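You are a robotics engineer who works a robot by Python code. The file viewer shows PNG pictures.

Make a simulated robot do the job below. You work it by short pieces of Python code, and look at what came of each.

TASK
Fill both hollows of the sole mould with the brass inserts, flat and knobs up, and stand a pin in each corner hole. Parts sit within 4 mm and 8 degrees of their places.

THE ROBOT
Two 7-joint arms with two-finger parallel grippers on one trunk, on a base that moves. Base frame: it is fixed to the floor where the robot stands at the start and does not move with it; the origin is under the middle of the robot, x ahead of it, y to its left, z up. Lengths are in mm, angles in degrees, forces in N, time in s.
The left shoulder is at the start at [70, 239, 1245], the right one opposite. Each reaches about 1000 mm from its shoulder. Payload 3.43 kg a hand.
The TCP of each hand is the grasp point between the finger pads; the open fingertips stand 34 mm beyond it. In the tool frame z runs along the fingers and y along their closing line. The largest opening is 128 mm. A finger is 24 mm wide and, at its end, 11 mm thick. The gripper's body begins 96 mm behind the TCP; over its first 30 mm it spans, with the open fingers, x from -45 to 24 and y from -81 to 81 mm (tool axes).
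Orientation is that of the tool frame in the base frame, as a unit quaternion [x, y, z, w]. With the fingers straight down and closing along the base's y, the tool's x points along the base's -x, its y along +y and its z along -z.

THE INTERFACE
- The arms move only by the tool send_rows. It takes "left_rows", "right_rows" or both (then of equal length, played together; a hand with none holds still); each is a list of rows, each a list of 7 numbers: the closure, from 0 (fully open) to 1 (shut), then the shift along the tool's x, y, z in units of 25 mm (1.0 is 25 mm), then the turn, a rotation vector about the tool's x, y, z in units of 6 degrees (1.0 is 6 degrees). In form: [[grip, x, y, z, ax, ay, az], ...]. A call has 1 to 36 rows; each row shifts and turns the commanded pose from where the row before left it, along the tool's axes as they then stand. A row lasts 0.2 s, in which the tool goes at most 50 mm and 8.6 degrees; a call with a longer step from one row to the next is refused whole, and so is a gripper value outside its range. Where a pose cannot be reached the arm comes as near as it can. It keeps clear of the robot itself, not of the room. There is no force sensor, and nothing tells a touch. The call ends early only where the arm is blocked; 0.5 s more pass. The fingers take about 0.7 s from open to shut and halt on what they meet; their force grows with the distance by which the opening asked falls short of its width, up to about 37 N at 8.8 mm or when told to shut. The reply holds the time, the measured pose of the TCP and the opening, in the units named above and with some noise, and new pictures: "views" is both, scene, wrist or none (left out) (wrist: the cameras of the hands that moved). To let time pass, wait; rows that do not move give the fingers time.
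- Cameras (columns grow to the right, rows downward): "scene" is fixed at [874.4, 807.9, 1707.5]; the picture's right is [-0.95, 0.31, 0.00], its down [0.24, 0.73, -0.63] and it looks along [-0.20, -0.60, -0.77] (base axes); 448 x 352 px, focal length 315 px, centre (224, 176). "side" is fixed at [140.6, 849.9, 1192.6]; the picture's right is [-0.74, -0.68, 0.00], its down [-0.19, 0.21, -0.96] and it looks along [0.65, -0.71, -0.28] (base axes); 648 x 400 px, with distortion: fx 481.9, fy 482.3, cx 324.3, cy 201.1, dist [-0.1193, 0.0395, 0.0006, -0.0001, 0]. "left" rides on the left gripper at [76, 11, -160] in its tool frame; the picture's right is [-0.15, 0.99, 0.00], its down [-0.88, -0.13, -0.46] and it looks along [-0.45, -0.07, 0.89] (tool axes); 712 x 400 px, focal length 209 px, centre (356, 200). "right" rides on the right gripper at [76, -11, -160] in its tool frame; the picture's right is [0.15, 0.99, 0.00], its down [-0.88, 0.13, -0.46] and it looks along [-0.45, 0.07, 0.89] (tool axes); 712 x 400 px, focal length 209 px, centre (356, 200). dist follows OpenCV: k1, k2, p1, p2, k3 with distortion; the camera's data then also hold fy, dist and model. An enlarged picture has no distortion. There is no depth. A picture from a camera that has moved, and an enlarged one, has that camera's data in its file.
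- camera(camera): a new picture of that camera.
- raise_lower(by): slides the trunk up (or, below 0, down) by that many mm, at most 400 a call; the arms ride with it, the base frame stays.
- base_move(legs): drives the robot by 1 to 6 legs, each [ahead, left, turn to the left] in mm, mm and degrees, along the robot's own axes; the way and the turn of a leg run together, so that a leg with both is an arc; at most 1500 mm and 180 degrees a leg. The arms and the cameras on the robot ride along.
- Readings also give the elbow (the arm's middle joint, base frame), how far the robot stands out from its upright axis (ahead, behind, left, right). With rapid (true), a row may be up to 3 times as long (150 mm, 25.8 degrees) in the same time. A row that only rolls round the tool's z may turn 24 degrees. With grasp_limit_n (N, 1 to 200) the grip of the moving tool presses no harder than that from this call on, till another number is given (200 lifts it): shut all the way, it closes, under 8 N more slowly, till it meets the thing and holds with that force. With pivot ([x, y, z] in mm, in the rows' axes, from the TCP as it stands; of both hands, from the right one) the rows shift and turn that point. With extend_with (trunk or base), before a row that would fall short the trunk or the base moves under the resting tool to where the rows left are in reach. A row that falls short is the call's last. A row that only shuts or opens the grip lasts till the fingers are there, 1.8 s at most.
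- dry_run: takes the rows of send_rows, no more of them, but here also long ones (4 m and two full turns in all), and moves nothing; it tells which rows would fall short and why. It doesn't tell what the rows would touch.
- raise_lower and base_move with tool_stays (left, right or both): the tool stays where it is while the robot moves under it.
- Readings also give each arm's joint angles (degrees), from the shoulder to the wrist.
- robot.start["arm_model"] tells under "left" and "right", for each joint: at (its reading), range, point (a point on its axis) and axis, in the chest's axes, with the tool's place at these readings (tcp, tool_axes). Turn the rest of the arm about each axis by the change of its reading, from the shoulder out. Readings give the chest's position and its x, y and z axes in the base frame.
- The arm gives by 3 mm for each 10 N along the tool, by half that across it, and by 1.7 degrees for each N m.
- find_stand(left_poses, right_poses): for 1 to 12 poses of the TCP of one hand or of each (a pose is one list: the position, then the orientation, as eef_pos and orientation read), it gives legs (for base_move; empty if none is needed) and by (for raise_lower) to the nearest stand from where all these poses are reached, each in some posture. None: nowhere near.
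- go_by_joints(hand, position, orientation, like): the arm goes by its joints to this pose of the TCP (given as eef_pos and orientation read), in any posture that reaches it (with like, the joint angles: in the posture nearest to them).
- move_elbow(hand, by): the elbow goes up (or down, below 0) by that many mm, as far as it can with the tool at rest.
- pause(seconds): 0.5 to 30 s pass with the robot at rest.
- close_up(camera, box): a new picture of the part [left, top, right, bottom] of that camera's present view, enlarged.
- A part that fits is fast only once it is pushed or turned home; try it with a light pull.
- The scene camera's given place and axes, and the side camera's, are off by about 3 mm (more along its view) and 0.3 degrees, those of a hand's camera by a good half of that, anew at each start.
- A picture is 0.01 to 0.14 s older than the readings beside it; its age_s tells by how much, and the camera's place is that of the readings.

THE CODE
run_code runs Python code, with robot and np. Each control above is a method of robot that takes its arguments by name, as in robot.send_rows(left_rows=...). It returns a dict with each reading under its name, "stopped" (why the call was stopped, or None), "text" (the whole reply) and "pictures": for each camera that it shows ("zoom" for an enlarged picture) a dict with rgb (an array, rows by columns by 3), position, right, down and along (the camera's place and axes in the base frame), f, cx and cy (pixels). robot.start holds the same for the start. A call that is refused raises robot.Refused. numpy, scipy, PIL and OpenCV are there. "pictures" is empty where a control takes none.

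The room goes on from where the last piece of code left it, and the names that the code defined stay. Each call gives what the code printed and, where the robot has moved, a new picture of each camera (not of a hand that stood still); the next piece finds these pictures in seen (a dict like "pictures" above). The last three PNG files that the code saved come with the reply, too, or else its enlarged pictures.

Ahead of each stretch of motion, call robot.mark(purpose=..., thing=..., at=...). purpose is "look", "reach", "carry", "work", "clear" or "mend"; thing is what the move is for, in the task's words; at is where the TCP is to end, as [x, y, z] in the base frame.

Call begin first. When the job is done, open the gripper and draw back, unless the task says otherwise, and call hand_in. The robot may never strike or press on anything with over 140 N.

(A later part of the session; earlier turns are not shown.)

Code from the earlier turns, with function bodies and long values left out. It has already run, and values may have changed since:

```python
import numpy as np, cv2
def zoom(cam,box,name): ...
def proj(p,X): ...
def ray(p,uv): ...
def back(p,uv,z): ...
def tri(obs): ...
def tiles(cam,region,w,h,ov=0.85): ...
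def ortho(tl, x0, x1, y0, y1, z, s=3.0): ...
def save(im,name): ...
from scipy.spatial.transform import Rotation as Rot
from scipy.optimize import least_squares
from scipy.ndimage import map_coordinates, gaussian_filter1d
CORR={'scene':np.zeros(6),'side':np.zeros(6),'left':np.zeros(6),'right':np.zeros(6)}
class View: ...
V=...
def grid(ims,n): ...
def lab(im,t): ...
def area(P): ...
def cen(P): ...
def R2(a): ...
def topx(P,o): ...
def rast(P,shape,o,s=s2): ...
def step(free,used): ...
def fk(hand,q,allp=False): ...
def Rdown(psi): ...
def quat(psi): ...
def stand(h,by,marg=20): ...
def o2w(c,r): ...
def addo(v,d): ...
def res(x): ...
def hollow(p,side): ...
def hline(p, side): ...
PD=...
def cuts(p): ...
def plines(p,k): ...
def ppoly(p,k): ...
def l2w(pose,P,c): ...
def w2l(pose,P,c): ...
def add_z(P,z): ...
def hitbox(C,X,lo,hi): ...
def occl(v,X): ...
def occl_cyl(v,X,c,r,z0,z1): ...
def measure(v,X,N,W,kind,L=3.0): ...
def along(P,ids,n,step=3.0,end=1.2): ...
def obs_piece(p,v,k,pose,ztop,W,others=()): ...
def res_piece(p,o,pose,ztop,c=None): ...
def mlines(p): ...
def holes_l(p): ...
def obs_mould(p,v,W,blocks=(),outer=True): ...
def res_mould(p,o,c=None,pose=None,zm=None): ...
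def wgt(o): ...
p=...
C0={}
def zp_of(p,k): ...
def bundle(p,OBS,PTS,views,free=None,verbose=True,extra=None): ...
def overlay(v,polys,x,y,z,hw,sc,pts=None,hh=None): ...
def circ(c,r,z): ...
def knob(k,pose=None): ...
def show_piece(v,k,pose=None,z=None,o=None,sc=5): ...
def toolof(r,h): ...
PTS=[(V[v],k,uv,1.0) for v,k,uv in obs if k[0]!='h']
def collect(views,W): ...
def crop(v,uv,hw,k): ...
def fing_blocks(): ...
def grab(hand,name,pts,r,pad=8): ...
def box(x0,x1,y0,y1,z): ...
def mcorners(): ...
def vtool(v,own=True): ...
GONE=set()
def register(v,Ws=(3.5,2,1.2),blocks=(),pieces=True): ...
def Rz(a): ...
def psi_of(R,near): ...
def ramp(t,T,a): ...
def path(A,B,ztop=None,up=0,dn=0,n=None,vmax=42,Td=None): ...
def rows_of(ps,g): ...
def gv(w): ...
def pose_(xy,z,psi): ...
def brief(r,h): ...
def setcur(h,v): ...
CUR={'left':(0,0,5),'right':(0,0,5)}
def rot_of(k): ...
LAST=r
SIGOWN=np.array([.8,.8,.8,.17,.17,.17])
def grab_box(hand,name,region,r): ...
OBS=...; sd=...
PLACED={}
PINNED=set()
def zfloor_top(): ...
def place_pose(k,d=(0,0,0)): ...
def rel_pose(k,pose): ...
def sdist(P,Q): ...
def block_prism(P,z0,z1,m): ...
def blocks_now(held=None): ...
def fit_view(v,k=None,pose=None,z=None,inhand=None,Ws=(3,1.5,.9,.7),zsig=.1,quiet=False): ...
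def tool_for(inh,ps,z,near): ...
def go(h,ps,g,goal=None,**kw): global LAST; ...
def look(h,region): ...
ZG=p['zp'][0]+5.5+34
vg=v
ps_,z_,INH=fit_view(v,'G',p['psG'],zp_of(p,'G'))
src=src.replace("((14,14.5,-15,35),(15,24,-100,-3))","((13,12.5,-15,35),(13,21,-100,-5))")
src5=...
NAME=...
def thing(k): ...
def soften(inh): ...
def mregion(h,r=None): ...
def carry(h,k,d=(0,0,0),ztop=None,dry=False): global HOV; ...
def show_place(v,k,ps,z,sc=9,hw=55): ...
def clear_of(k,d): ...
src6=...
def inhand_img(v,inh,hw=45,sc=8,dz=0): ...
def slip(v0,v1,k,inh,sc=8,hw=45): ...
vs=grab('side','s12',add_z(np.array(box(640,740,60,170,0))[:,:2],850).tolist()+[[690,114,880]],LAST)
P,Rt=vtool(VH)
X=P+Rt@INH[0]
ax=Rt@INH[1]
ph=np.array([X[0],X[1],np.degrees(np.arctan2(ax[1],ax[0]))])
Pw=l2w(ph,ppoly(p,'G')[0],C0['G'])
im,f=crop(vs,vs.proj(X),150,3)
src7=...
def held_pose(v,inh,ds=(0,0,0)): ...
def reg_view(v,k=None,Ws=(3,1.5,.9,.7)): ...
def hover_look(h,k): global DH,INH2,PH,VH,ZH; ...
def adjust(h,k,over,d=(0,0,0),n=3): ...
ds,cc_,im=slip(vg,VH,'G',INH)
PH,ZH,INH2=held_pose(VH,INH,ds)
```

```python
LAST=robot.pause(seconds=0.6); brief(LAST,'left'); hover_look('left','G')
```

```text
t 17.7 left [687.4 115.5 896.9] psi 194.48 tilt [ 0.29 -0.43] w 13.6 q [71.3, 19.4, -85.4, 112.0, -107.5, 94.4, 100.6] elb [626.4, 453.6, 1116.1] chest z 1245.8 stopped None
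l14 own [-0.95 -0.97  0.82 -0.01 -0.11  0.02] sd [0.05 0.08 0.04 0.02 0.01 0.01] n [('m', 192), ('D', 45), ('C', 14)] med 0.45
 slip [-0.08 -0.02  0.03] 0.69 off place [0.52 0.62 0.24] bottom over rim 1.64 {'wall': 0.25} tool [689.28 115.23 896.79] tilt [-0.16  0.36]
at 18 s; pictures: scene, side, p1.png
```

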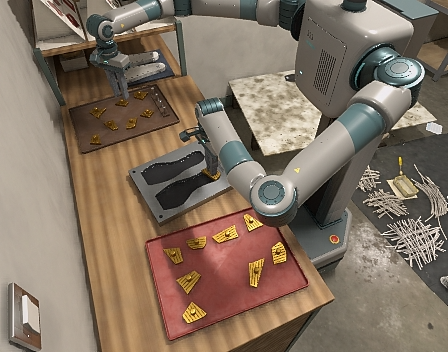

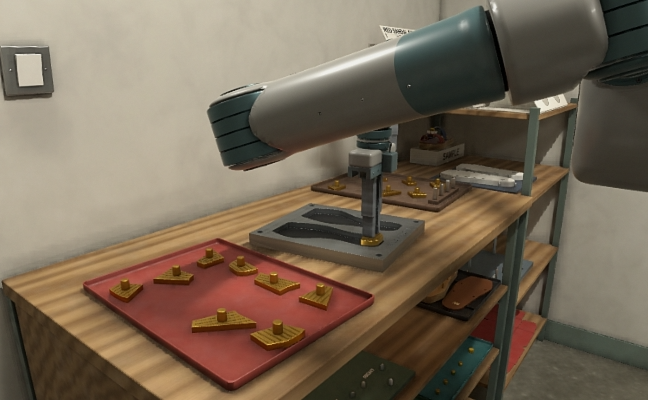

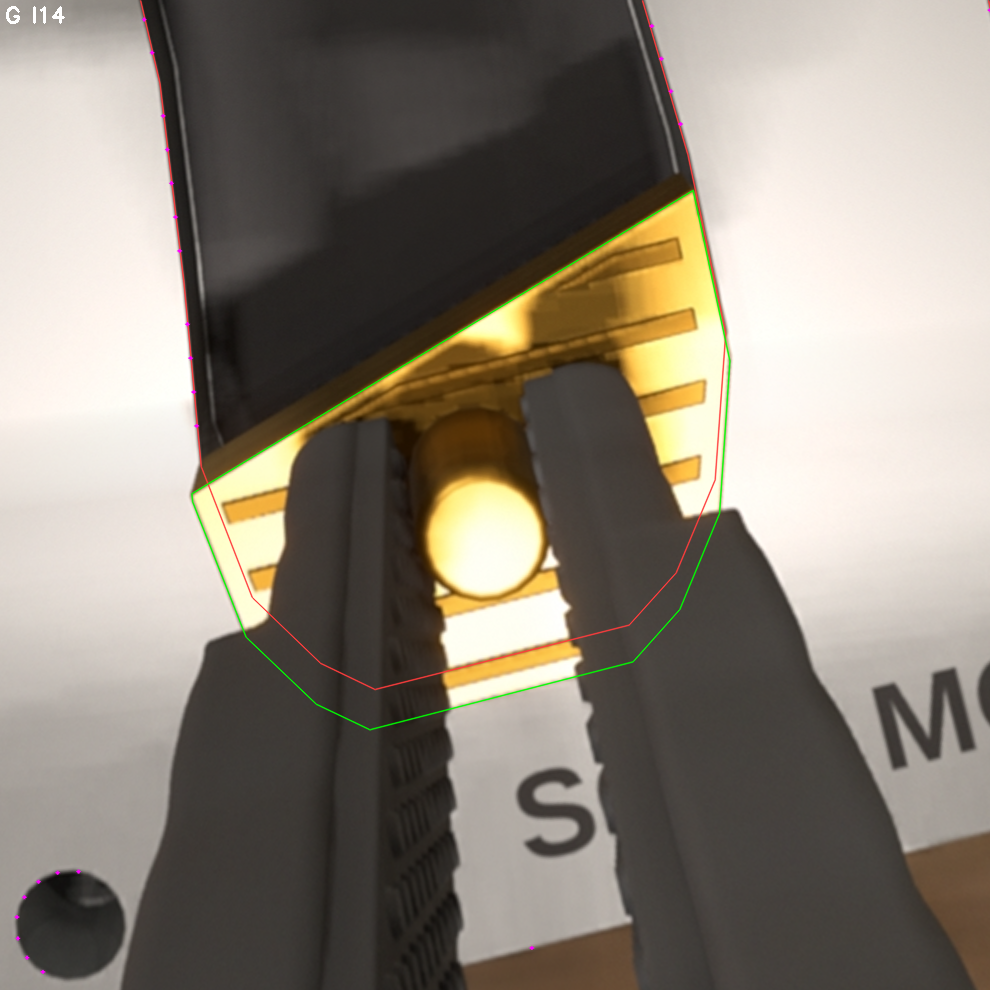

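```python
def shift(h,k,over,d=(0,0),n=3,gain=1.0):
    dx=R2(p['mp'][2])@(np.array(d[:2])-DH[:2])*gain; P,R,a=CUR[h]
    B=(P+[dx[0],dx[1],p['zm'][0]+over+p['th'][0]-ZH],R,a); print('asked',np.round(B[0]-P,2))
    ps=path(CUR[h],B,n=n)
    for i in range(1,len(ps)): ps[i][0][:2]=B[0][:2]
    return go(h,rows_of(ps,1.0),None,B)
P0_=CUR['left'][0].copy(); shift('left','G',-2.5); hover_look('left','G'); print('got',np.round(CUR['left'][0]-P0_,2))
```

```text
asked [-0.35 -0.73 -4.14]
t 18.6 left [688.3 112.4 893.1] psi 194.48 tilt [ 0.29 -0.43] w 13.6 q [71.0, 19.3, -85.6, 111.8, -107.9, 94.2, 100.6] elb [627.0, 448.6, 1113.0] chest z 1245.8 stopped None
l15 own [ 0.97 -1.28 -0.28  0.05  0.03 -0.13] sd [0.05 0.09 0.04 0.02 0.01 0.01] n [('m', 192), ('D', 45), ('C', 17)] med 0.5
 slip [-0.08 -0.    0.04] 0.69 off place [-0.18 -0.42  0.23] bottom over rim -2.01 {'wall': 0.5} tool [688.86 114.03 893.14] tilt [-0.16  0.36]
got [-0.42 -1.19 -3.65]
at 19 s; pictures: scene, left, side, p1.png
```

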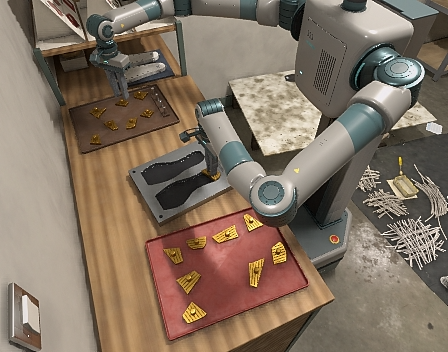

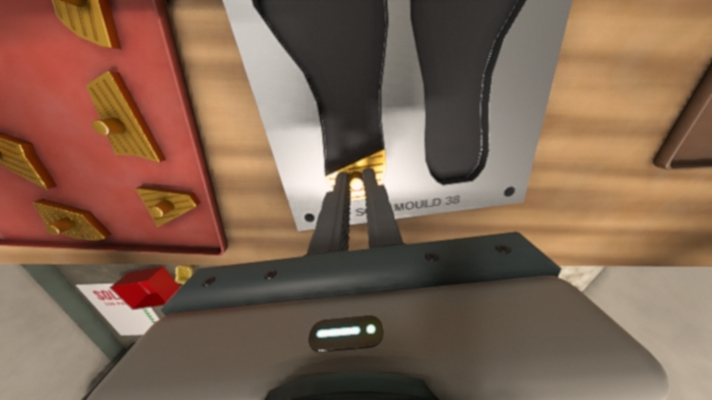

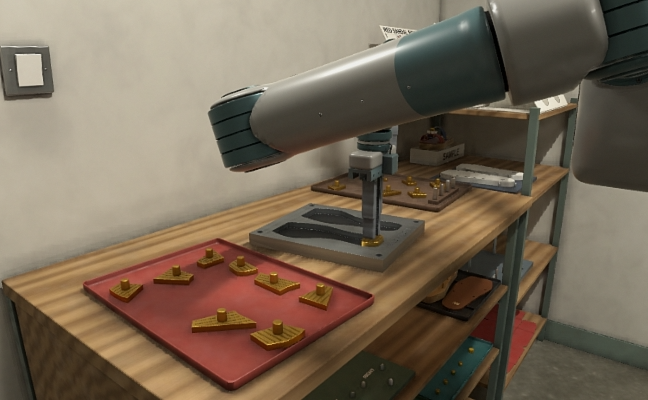

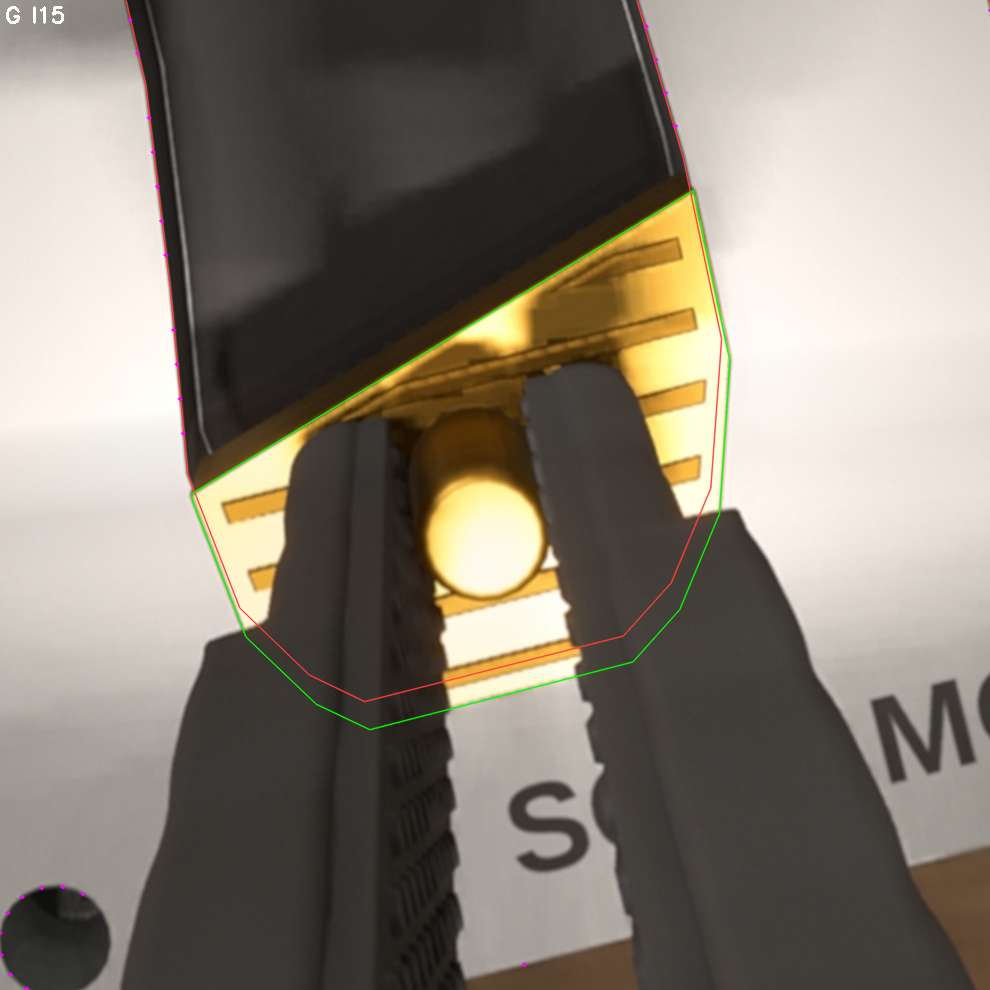

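```python
P0_=CUR['left'][0].copy(); shift('left','G',-14.8,n=4,gain=.7); hover_look('left','G'); print('got',np.round(CUR['left'][0]-P0_,2))
```

```text
asked [  0.05   0.32 -12.79]
t 19.6 left [687.1 114.  880.8] psi 194.48 tilt [ 0.29 -0.43] w 13.6 q [70.0, 19.2, -86.2, 111.2, -109.1, 93.4, 100.1] elb [625.7, 450.9, 1107.4] chest z 1245.9 stopped None
l16 own [ 0.05 -1.46  0.11  0.06  0.02 -0.04] sd [0.04 0.08 0.03 0.02 0.01 0.01] n [('m', 189), ('D', 52), ('C', 26)] med 0.44
 slip [-0.09 -0.    0.05] 0.67 off place [-0.6  -0.63  0.25] bottom over rim -14.26 {'wall': 0.08} tool [688.56 113.73 880.89] tilt [-0.09  0.36]
got [ -0.3   -0.3  -12.25]
at 20 s; pictures: scene, left, side, p1.png
```

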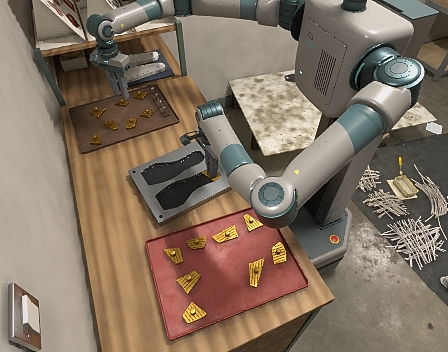

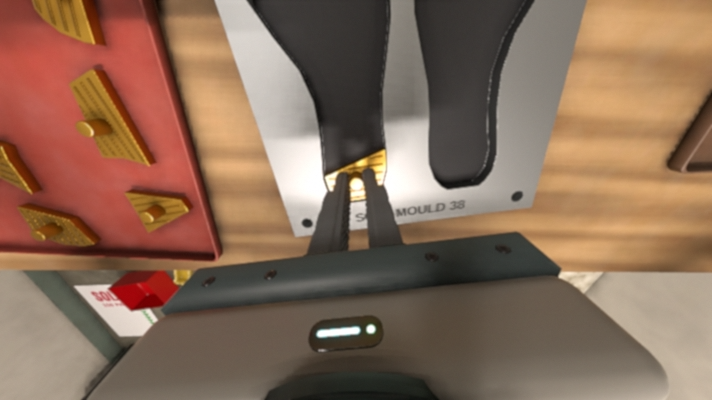

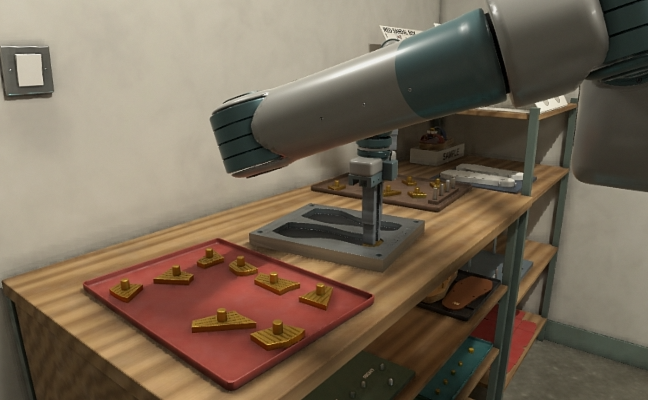

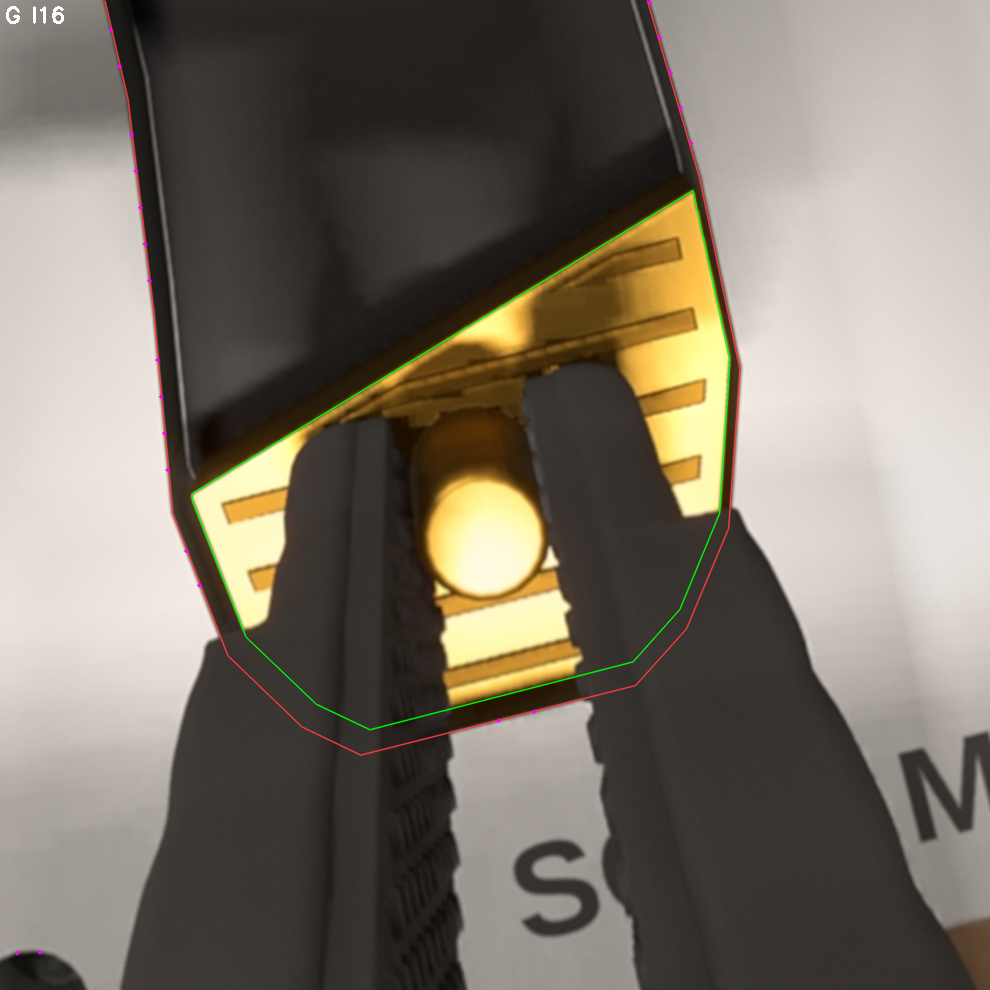

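```python
PLACED['G']=DH.copy(); print(DH)
V['l12']=V['l12']; V[VH.name]=VH
def collect(views,W):
    O=[]
    for v in views:
        if hasattr(v,'O'): O+=v.O; continue
        O.append(obs_mould(p,v,W))
        for k in PD:
            if k in v.gone: continue
            O.append(obs_piece(p,v,k,p['ps'+k],zp_of(p,k),W,[knob(j) for j in PD if j!=k and j not in v.gone]))
    return O
for v in V.values():
    if not hasattr(v,'O'): v.O=[o for o in OBS if o['v'] is v]
def refit():
    global sd
    sd=bundle(p,collect(V.values(),1),PTS,list(V.values()),extra=fing_blocks())
refit(); print({v.name:np.round(v.own,2).tolist() for v in V.values() if v.cam in('left','right')})
setcur('left',VH); PH,ZH,_=held_pose(VH,INH); print(rel_pose('G',PH),ZH-p['th'][0]-p['zm'][0])
src8=r'''
def tilted(psi,tx,ty): return Rot.from_rotvec(np.radians([ty,-tx,0])).as_matrix()@Rdown(psi)
def move(h,P1,psi1,g,pre=(),post=(),R1=None,**kw):
    """shift by the measured way; the rows are framed in the commanded orientation, which is tracked"""
    R1=Rdown(psi1) if R1 is None else R1; B=(np.array(P1,float),R1,psi1)
    ps=path((CUR[h][0],*CMD[h]),B,**kw); rows=list(pre)+rows_of(ps,g(len(ps)-1) if callable(g) else g)+list(post)
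    t=robot.dry_run(**{h+'_rows':rows})['text']
    if 'every row' not in t: raise RuntimeError(t)
    r=go(h,rows,None,B); CMD[h]=(R1,psi1)
    if r['stopped']: raise RuntimeError(r['text'])
    return r
def next_piece(h,k,psi,release=True,wopen=23,over=15):
    kn=knob(k); ZG=zp_of(p,k)+5.5+34
    robot.mark(purpose='clear',thing='placed brass insert',at=(CUR[h][0]+[0,0,30]).tolist())
    if release: go(h,[[gv(wopen),0,0,0,0,0,0]],None)
    robot.mark(purpose='reach',thing=thing(k),at=[kn[0],kn[1],ZG])
    move(h,[*kn,ZG+over],psi,lambda n:np.where(np.arange(n)<4,gv(wopen),gv(30)),ztop=ZG+46,up=16,dn=10)
def tray_look(h,k):
    global VT
    VT=look(h,[190,20,520,240]); fit_view(VT); setcur(h,VT); P,R=vtool(VT)
    print(' tool',np.round(P,2),'knob off',np.round(knob(k)-(P+R[:,2]*28)[:2],2),'psi',round(CUR[h][2],2),'cmd',round(CMD[h][1],2),'tilt',np.round(np.degrees(R[:2,2]),2))
    save(show_piece(VT,k,sc=7),'p1')
'''
open('model8.py','w').write(src8); exec(src8)
CMD={'left':(tilted(194.17,.05,-.26),194.17),'right':(Rdown(-131),-131)}
print(np.degrees(CMD['left'][0][:2,2]))
next_piece('left','D',194.3-rot_of('D')); tray_look('left','D')
```

```text
[-0.60359898 -0.62971324  0.25435241]
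cw [1.05] [0.03]
cg [0.56] [0.02]
th [10.] [0.09]
kh [16.4] [0.11]
bev [ 0.3   0.22 -0.28 -0.  ] [0.15 0.15 0.08 0.05]
md [151.74 129.72] [0.13 0.11]
hp [135.83 111.85] [0.11 0.09]
hr [6.37] [0.03]
zm [846.19] [0.55]
zp [832.37 832.19] [0.56 0.56]
mp [791.83  87.54  14.31] [0.3  0.29 0.05]
dep [13.9] [100.]
c_scene [ 1.28 -0.97 -2.42 -0.11 -0.   -0.21] [0.76 0.54 0.83 0.02 0.04 0.04]
c_side [-0.17  0.22  1.35 -0.3  -0.1   0.01] [0.83 0.52 0.78 0.01 0.05 0.02]
c_left [-0.96 -0.97  0.21 -0.08 -0.05 -0.03] [0.25 0.26 0.45 0.06 0.06 0.07]
c_right [ 0.84  0.78  1.05 -0.11  0.   -0.13] [0.32 0.32 0.47 0.08 0.08 0.08]
median |r| 0.2831839588238815 5724
{'l0': [-0.26, -0.3, -0.52, -0.11, 0.19, -0.0], 'r0': [1.0, -0.27, 0.29, -0.04, 0.05, -0.09], 'l1': [-0.03, -0.26, 0.17, -0.14, 0.02, 0.03], 'r1': [-0.53, 0.59, -0.8, -0.0, -0.09, -0.0], 'l2': [-0.02, -0.82, -0.43, -0.08, -0.09, -0.05], 'r2': [-0.18, -0.33, -0.5, -0.08, 0.01, -0.0], 'l11': [-0.8, -0.01, 0.02, -0.16, -0.03, -0.09], 'l12': [-0.19, -0.91, 0.11, -0.02, 0.0, 0.1], 'l16': [0.08, -0.64, 0.23, 0.0, 0.04, -0.01]}
[-0.70536842 -0.63383036  0.18734897] -14.49431031281813
[ 0.04999982 -0.25999907]
t 20.3 left [686.6 113.8 879. ] psi 194.59 tilt [ 0.16 -0.33] w 22.7 q [69.9, 19.2, -86.4, 110.9, -109.1, 93.4, 99.9] elb [623.9, 448.2, 1105.8] chest z 1245.8 stopped None
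t 23.2 left [624.3 332.2 885.4] psi 195.74 tilt [-0.14  0.21] w 29.7 q [67.3, 51.4, -83.8, 129.3, -108.4, 89.9, 87.9] elb [485.7, 641.6, 1135.7] chest z 1242.8 stopped None
l17 own [-0.07 -0.18  0.14  0.1  -0.05  0.05] sd [0.13 0.17 0.04 0.04 0.02 0.01] n [('m', 15), ('D', 18), ('F', 37), ('C', 7), ('E', 54)] med 0.52
 tool [625.15 332.5  885.87] knob off [-0.39 -1.5 ] psi 195.79 cmd 195.82 tilt [-0.21  0.04]
at 23 s; pictures: scene, left, side, p1.png
```

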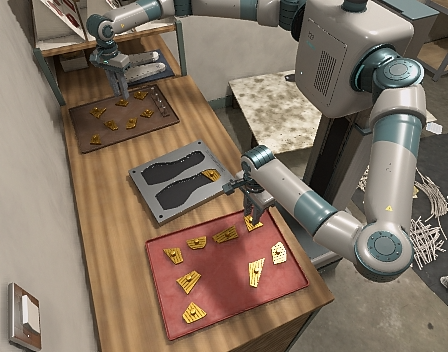

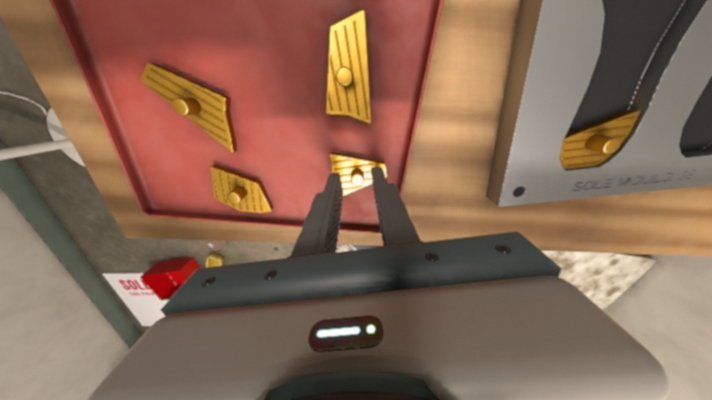

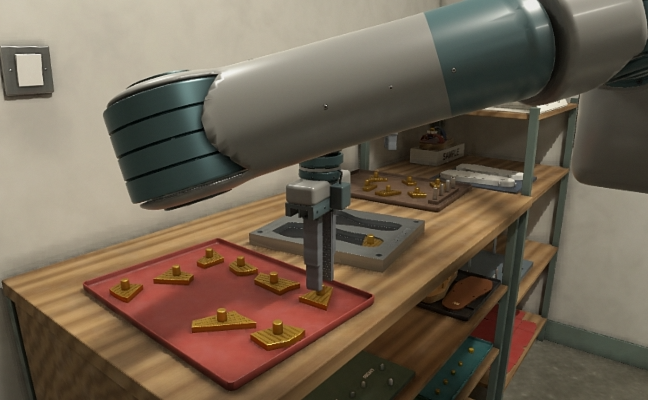

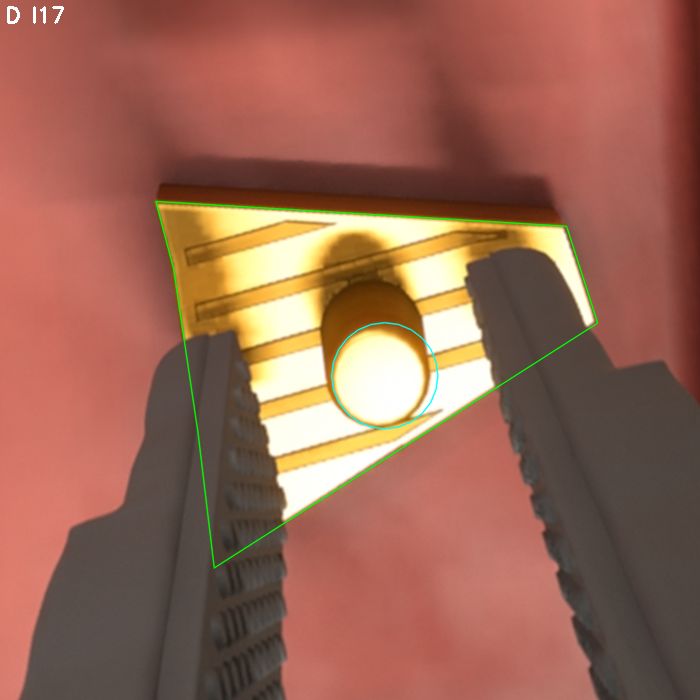

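```python
src=src.replace("sc_=np.gradient(b); thr=.003","sc_=np.gradient(b); thr=.003\n            if c[:m+1].mean(1)[-max(10,int(.7*W/st)):].max()>222: sc_=-g.mean(1)/(c.mean(1)+20); thr=.008")
exec(src)
src9=r'''
def knob_fit(v,c,z,rs=(6.2,6.5,6.8),R=1.6):
    sc=10; im=v.ortho(c[0],c[1],z,12,sc).astype('f4').mean(2); im=cv2.GaussianBlur(np.log(im+20),(0,0),1.5)
    gx,gy=cv2.Sobel(im,cv2.CV_32F,1,0),cv2.Sobel(im,cv2.CV_32F,0,1); a=np.linspace(0,2*np.pi,72,endpoint=False); best=(-1,)
    for r_ in rs:
        for dx in np.arange(-R,R+.01,.1):
            for dy in np.arange(-R,R+.01,.1):
                co=[(12-dx+r_*np.sin(a))*sc-.5,(12-dy+r_*np.cos(a))*sc-.5]
                e=-(map_coordinates(gx,co,order=1)*np.cos(a)+map_coordinates(gy,co,order=1)*np.sin(a)); s=np.sqrt(np.clip(e,0,None)).mean()
                if s>best[0]: best=(s,dx,dy,r_)
    return best
def grasp(h,k,fixknob=True):
    global vg,INH
    if fixknob:
        s,dx,dy,r_=knob_fit(VT,knob(k),zp_of(p,k)+p['kh'][0]-.4); print('knob fit',round(s,2),round(dx,1),round(dy,1),r_)
        if max(abs(dx),abs(dy))<1.5: p['kn'+k]=p['kn'+k]+np.array([dx,dy])@R2(p['ps'+k][2])
    r=move(h,[*knob(k),zp_of(p,k)+5.5+34],CMD[h][1],gv(30),post=[[1.0,0,0,0,0,0,0]],n=3)
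    assert 12<r[h+'_gripper_width']<15.5
    vg=look(h,[190,20,520,240]); ps_,z_,INH=fit_view(vg,k,p['ps'+k],zp_of(p,k)); setcur(h,vg)
    print(' in hand',np.round(INH[0],2),np.round(np.degrees([INH[1][1],INH[2][0],INH[2][1]]),2))
    save(show_piece(vg,k,ps_,z_,vg.ok,sc=9),'p2')
'''
open('model9.py','w').write(src9); exec(src9)
fit_view(VT); setcur('left',VT)
grasp('left','D')
```

```text
l17 own [ 0.71  0.41  0.21 -0.03  0.09  0.07] sd [0.16 0.18 0.04 0.04 0.03 0.01] n [('m', 15), ('D', 25), ('F', 37), ('C', 2), ('E', 54)] med 0.33
knob fit 0.81 -0.4 0.5 6.2
t 24.6 left [623.4 330.2 871.1] psi 195.87 tilt [ 0.24 -0.08] w 13.7 q [66.4, 51.2, -85.4, 128.8, -110.6, 88.2, 88.1] elb [484.8, 643.9, 1128.4] chest z 1246.1 stopped None
l18 own [ 0.27 -0.9   0.83  0.11  0.01  0.08] sd [0.13 0.24 0.06 0.05 0.02 0.04] n [('m', 5), ('F', 24), ('C', 10), ('E', 54)] med 0.35
 piece D shift [ 0.44 -0.86  0.07 -0.  ] sd [0.1  0.06 0.1  0.1 ] z 832.37 [(22, 6, 0.01), (29, 17, 0.0)]
 in hand [-1.34 -3.89 39.71] [-0.02  0.04  0.06]
at 25 s; pictures: scene, left, side, p2.png
```

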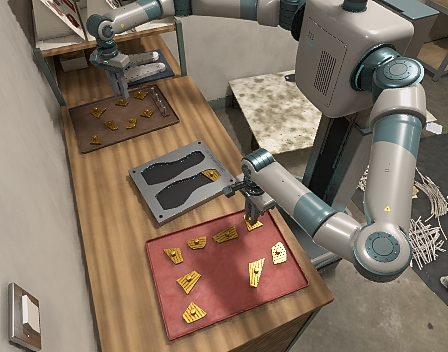

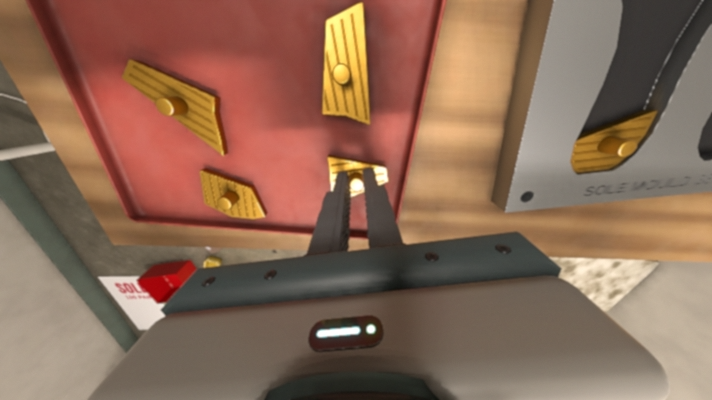

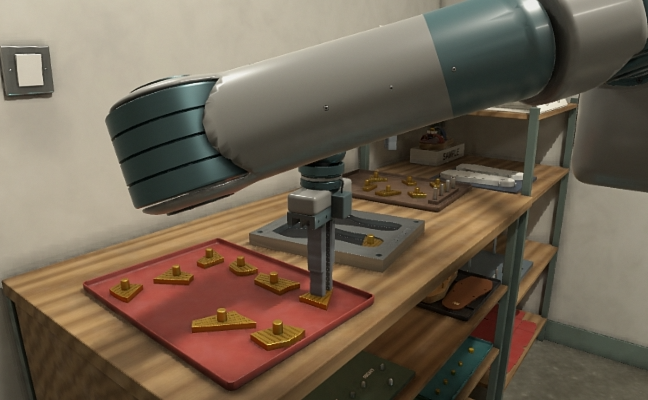

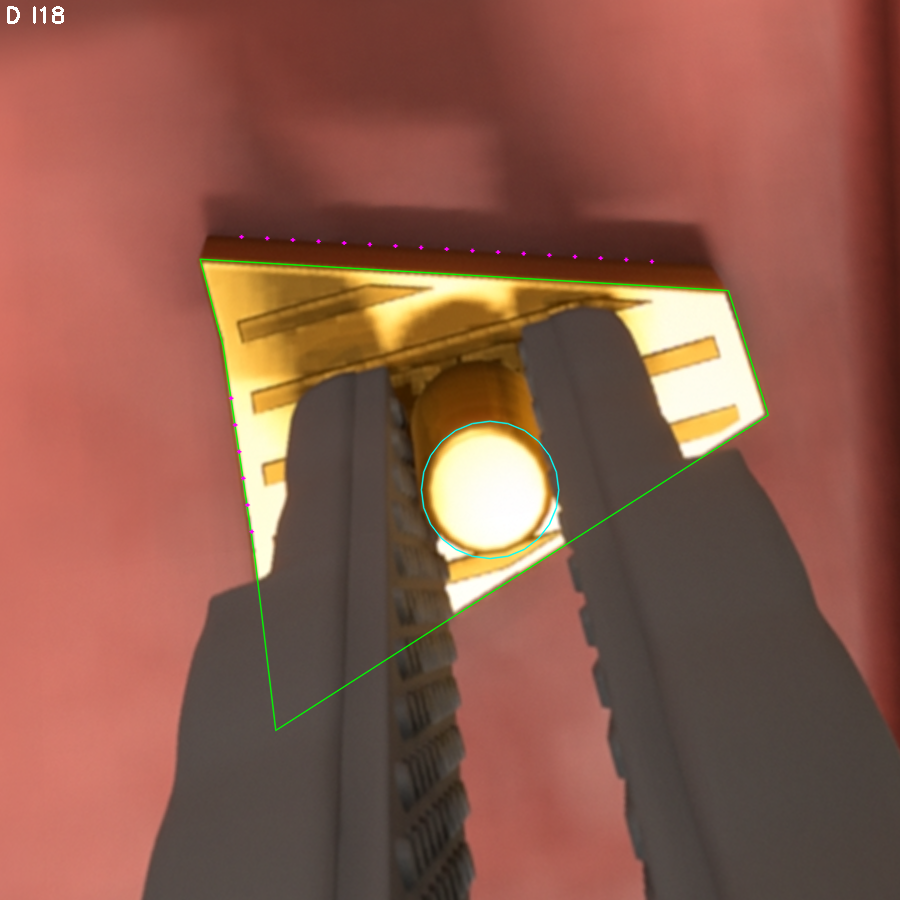

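```python
k='D'; v=vg; ph,zh,_=held_pose(vg,INH)
P,ids,n,o=ppoly(p,k); pts,ii=along(P,ids,n); Xw=l2w(ph,pts,C0[k]); Nw=n[ii]@R2(ph[2]).T; X=add_z(Xw,zh)
print(list(zip(ii,occl(v,X),occl(v,X+add_z(Nw,0)*1.5),occl_cyl(v,X,knob(k,ph),9.5,zh,zh+16)))[:12])
print(v.tools[0][0],vtool(v)[0])
i=1; t=np.arange(-1.5,1.51,.15); print(v.samp((X[i]+t[:,None]*add_z(Nw[i],0))[None])[0].tolist())
print(measure(v,X[:5],Nw[:5],.9,'brass'))
```

```text
[(np.int64(4), np.False_, np.False_, np.False_), (np.int64(4), np.False_, np.False_, np.False_), (np.int64(4), np.False_, np.False_, np.False_), (np.int64(29), np.False_, np.False_, np.False_), (np.int64(29), np.False_, np.False_, np.False_), (np.int64(29), np.False_, np.False_, np.False_), (np.int64(29), np.False_, np.False_, np.False_), (np.int64(29), np.False_, np.False_, np.False_), (np.int64(29), np.False_, np.False_, np.False_), (np.int64(29), np.False_, np.False_, np.False_), (np.int64(29), np.False_, np.False_, np.False_), (np.int64(29), np.False_, np.False_, np.False_)]
[623.4 330.2 871.1] [624.58815364 330.74583018 872.08535982]
[[255, 253, 230], [255, 254, 231], [255, 253, 229], [255, 251, 229], [255, 252, 230], [255, 251, 228], [253, 239, 212], [235, 206, 173], [190, 152, 114], [149, 105, 67], [134, 86, 54], [136, 86, 62], [140, 88, 71], [140, 88, 74], [140, 89, 74], [142, 89, 75], [144, 89, 75], [144, 89, 76], [145, 89, 77], [146, 89, 77], [148, 90, 78]]
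(array([ True,  True, False, False, False]), array([[1190.3300602 ,  949.88757111],
       [1188.2512645 ,  933.24693563],
       [1188.22175194,  916.03277124],
       [1162.39093437,  888.93440459],
       [1144.59765332,  885.61568667]]), array([6.01682557, 6.0551321 , 6.09392952, 5.94419251, 5.95173332]), array([-0.3363772 , -0.34087569,  0.        ,  0.        ,  0.        ]))
at 25 s; pictures: none, as the robot has not moved
```

```python
src=src.replace("if c[:m+1].mean(1)[-max(10,int(.7*W/st)):].max()>222: sc_=-g.mean(1)/(c.mean(1)+20); thr=.008","if c[:m+1].mean(1)[-int(1.3/st):].max()>222: sc_=-g.mean(1)/(c.mean(1)+20); thr=.008; add=.28").replace("mag=np.linalg.norm(g,axis=1)","mag=np.linalg.norm(g,axis=1); add=0").replace("sh[i]=t[j]+(","sh[i]=add+t[j]+(")
exec(src); open('model.py','w').write(src)
ps_,z_,INH=fit_view(vg,'D',p['psD'],zp_of(p,'D')); setcur('left',vg)
src10=r'''
def carry(h,k,d=(0,0,0),over=7,ztop=None):
    ph,zh,_=held_pose(vg,INH); tp=place_pose(k,np.array(d,float)); da=(tp[2]-ph[2]+180)%360-180
    P,R,a=CUR[h]; off=np.array([ph[0],ph[1],zh])-P
    P1=np.array([tp[0],tp[1],p['zm'][0]+over+p['th'][0]])-Rz(da)@off
    robot.mark(purpose='carry',thing=thing(k),at=(P1-[0,0,over+14]).tolist())
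    GONE.add(k); move(h,P1,CMD[h][1]+da,1.0,ztop=ztop or P[2]+56,up=31,dn=12)
def lower(h,k,over,d=(0,0,0),n=3,gain=1.0,yaw=True):
    e=(np.array(d,float)-DH)*gain; dx=R2(p['mp'][2])@e[:2]; P,R,a=CUR[h]; da=e[2] if yaw and abs(e[2])>.25 else 0
    off=np.array([PH[0],PH[1],ZH])-P
    P1=P+[dx[0],dx[1],p['zm'][0]+over+p['th'][0]-ZH]+off-Rz(da)@off; R1=Rz(da)@CMD[h][0]; B=(P1,R1,CMD[h][1]+da)
    ps=path((P,*CMD[h]),B,n=n)
    for i in range(1,len(ps)): ps[i]=(np.array([*P1[:2],ps[i][0][2]]),R1)
    r=go(h,rows_of(ps,1.0),None,B); CMD[h]=(R1,B[2]); hover_look(h,k); print(' asked',np.round(P1-P,2),round(da,2),'error',np.round(CUR[h][0]-P1,2))
'''
open('model10.py','w').write(src10); exec(src10)
carry('left','D',d=(-.3,0,0)); hover_look('left','D')
```

```text
l18 own [ 0.31 -0.92  0.84  0.11  0.02  0.08] sd [0.13 0.25 0.06 0.05 0.02 0.04] n [('m', 5), ('F', 23), ('C', 9), ('E', 54)] med 0.4
 piece D shift [ 0.51 -0.65  0.09  0.13] sd [0.14 0.07 0.1  0.32] z 832.5 [(4, 3, 0.14), (22, 6, 0.06), (28, 1, 0.12), (29, 17, 0.0)]
t 27.6 left [719.4 121.8 901.2] psi 194.36 tilt [ 0.17 -0.44] w 13.7 q [72.7, 19.4, -84.3, 106.8, -106.1, 94.0, 95.3] elb [628.7, 454.0, 1122.8] chest z 1242.5 stopped None
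l19 own [-0.04  0.22 -0.41 -0.08  0.08  0.08] sd [0.07 0.08 0.05 0.02 0.01 0.01] n [('m', 194), ('C', 2)] med 0.3
 slip [-0.01 -0.03 -0.  ] 0.85 off place [-0.27 -0.61  0.05] bottom over rim 5.99 {'wall': 0.42, 'G': 1.32} tool [721.42 122.04 901.77] tilt [-0.14  0.33]
at 28 s; pictures: scene, left, side, p1.png
```

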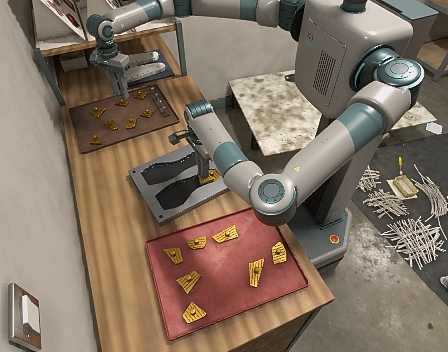

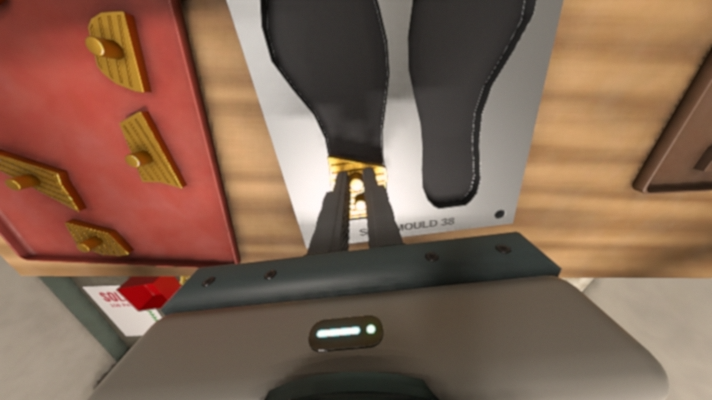

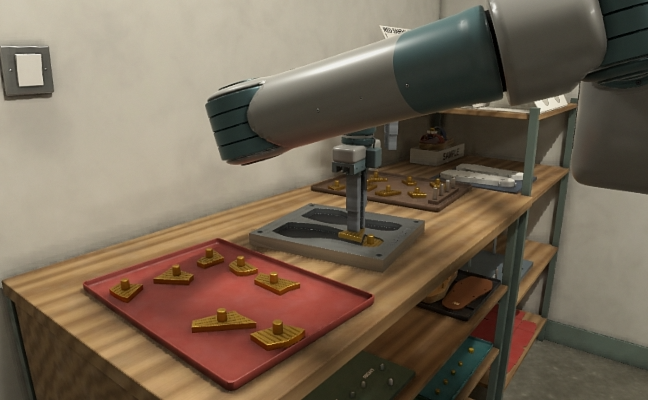

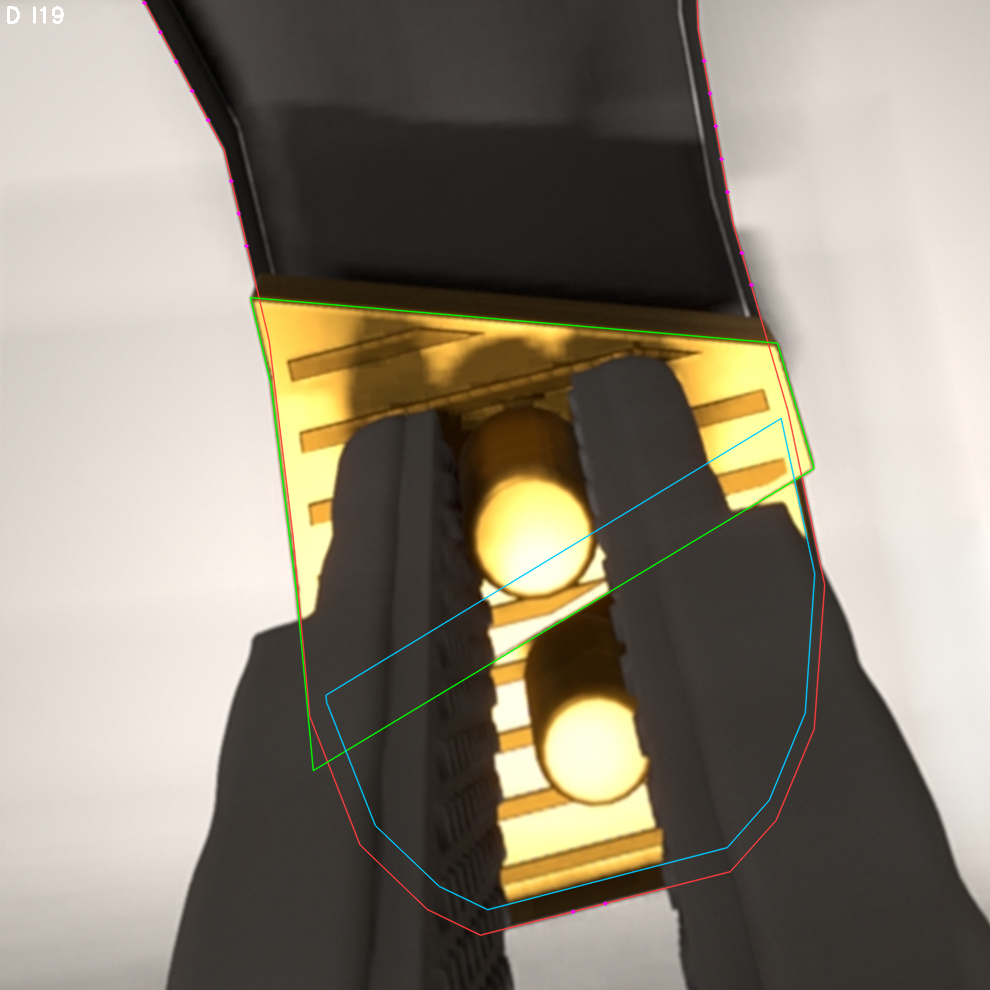

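```python
lower('left','D',-2,d=(-.2,.1,0))
def entered(): return ZH-p['th'][0]-p['zm'][0]<-1.0
if entered(): lower('left','D',-14.5,d=(-.2,.1,0),n=3,yaw=False)
```

```text
t 28.6 left [719.9 123.8 894. ] psi 194.36 tilt [ 0.06 -0.45] w 13.7 q [72.0, 19.6, -84.7, 106.6, -106.8, 93.4, 95.0] elb [628.9, 454.9, 1116.1] chest z 1242.5 stopped None
l20 own [-0.42  0.16  0.8  -0.02  0.06  0.01] sd [0.06 0.08 0.05 0.02 0.01 0.01] n [('m', 185), ('C', 5)] med 0.26
 slip [-0.01 -0.03  0.02] 0.86 off place [-0.2   0.81  0.08] bottom over rim -2.22 {'wall': 0.21, 'G': 1.81} tool [721.18 123.44 893.56] tilt [-0.07  0.33]
 asked [-0.11  0.71 -7.99] 0 error [-0.13  0.69 -0.22]
t 29.5 left [721.5 123.  882.9] psi 194.36 tilt [ 0.01 -0.11] w 13.7 q [71.7, 19.5, -86.0, 105.8, -107.5, 92.2, 94.7] elb [629.4, 453.0, 1118.7] chest z 1243.1 stopped None
l21 own [ 0.44  0.53  0.83 -0.02  0.01 -0.04] sd [0.05 0.07 0.04 0.02 0.01 0.01] n [('m', 170), ('C', 9)] med 0.27
 slip [-0.01 -0.05  0.02] 0.86 off place [0.2  0.73 0.05] bottom over rim -13.63 {'wall': 0.29, 'G': 2.16} tool [721.62 123.38 882.14] tilt [-0.03  0.19]
 asked [  0.18  -0.68 -12.28] 0 error [0.26 0.63 0.86]
at 29 s; pictures: scene, left, side, p1.png
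```

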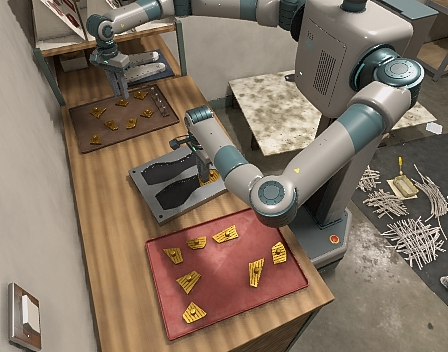

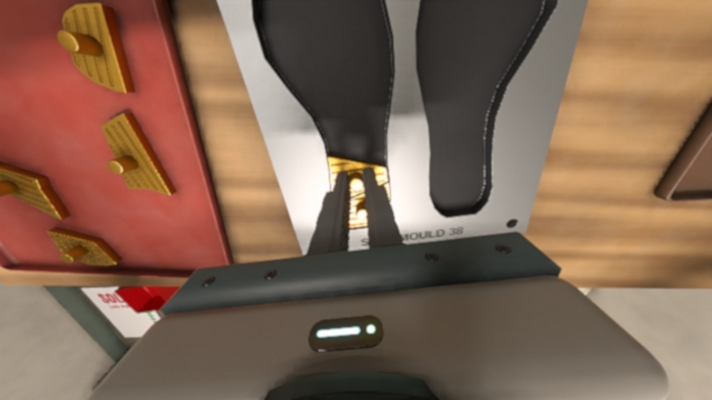

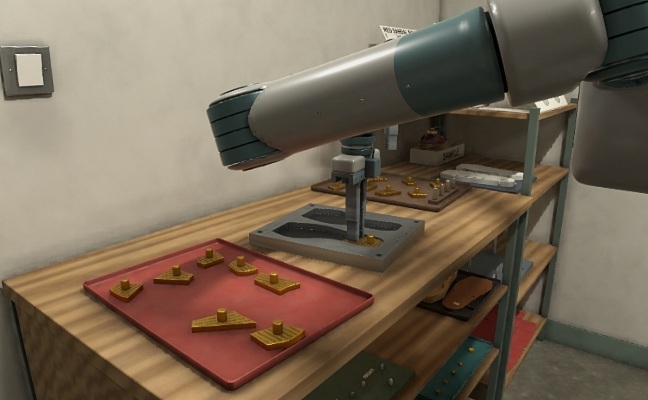

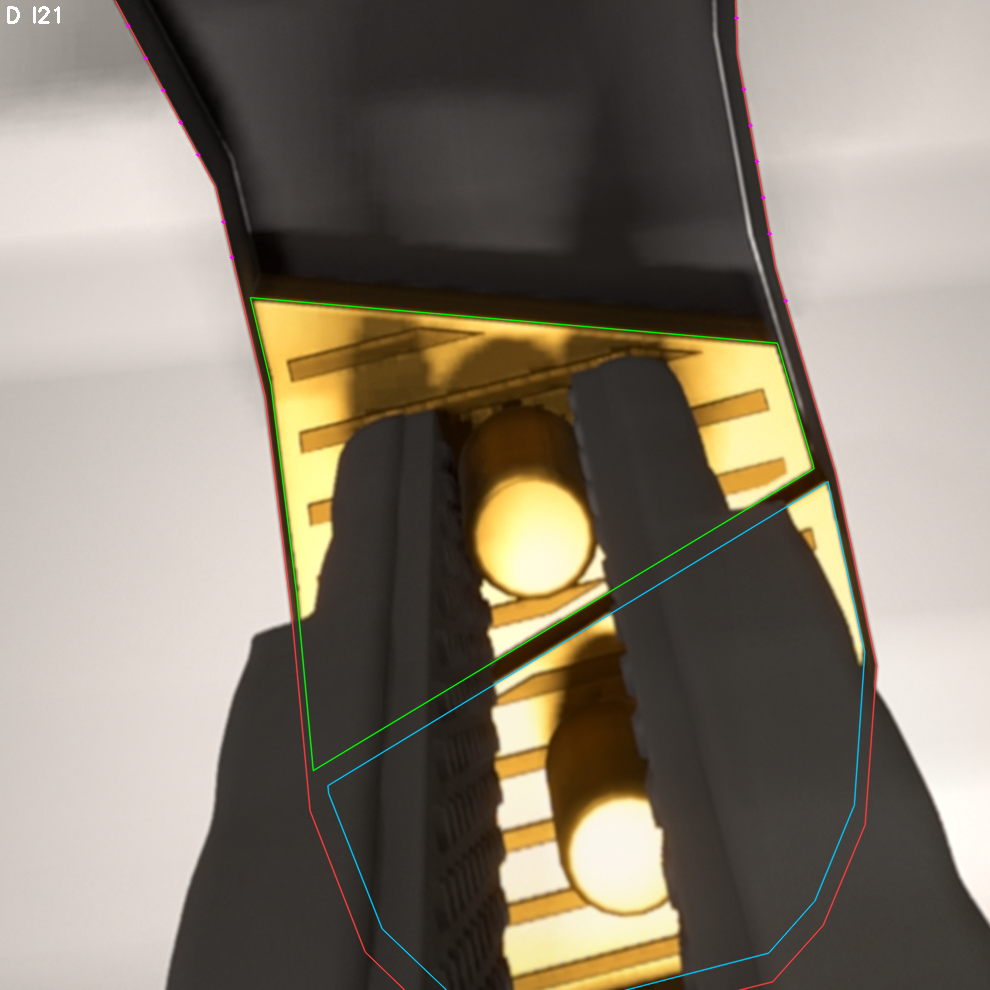

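```python
PLACED['D']=DH.copy(); V[VH.name]=VH
next_piece('left','H',14.3-rot_of('H')); tray_look('left','H')
grasp('left','H')
```

```text
t 30.0 left [721.3 122.  883.2] psi 194.36 tilt [ 0.01 -0.11] w 23.0 q [71.7, 19.4, -86.0, 105.7, -107.5, 92.2, 94.6] elb [629.0, 449.8, 1115.5] chest z 1243.1 stopped None
t 34.0 left [859.5 452.5 886.1] psi 120.16 tilt [-0.16 -0.04] w 29.6 q [76.7, 42.0, -86.2, 77.8, -98.7, 82.9, -28.8] elb [549.2, 596.4, 1168.5] chest z 1246.4 stopped None
l22 own [ 1.35 -2.12 -0.52  0.39  0.2  -0.07] sd [0.25 0.64 0.2  0.16 0.05 0.03] n [('H', 27), ('B', 35), ('C', 24)] med 0.32
 tool [860.06 451.21 886.73] knob off [2.12 1.74] psi 120.12 cmd 119.84 tilt [-0.13  0.46]
knob fit 0.26 -0.5 -0.2 6.8
t 35.6 left [862.2 454.5 870.4] psi 119.84 tilt [ 0.1  -0.06] w 13.9 q [75.5, 41.6, -86.3, 76.6, -99.2, 81.3, -29.9] elb [550.7, 592.9, 1164.1] chest z 1246.4 stopped None
l23 own [ 1.49 -5.02  0.09  0.6   0.18 -0.22] sd [0.21 0.75 0.16 0.18 0.05 0.05] n [('I', 3), ('B', 36), ('C', 13), ('A', 1)] med 0.2
 piece H shift [ 0.03 -0.42 -0.45  0.02] sd [0.13 0.1  0.11 0.1 ] z 832.39 [(4, 1, 0.27), (20, 1, 0.08), (28, 18, 0.0), (29, 3, 0.01)]
 in hand [-1.13 -2.59 38.91] [-0.18 -0.46 -0.11]
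at 36 s; pictures: scene, left, side, p1.png, p2.png
```

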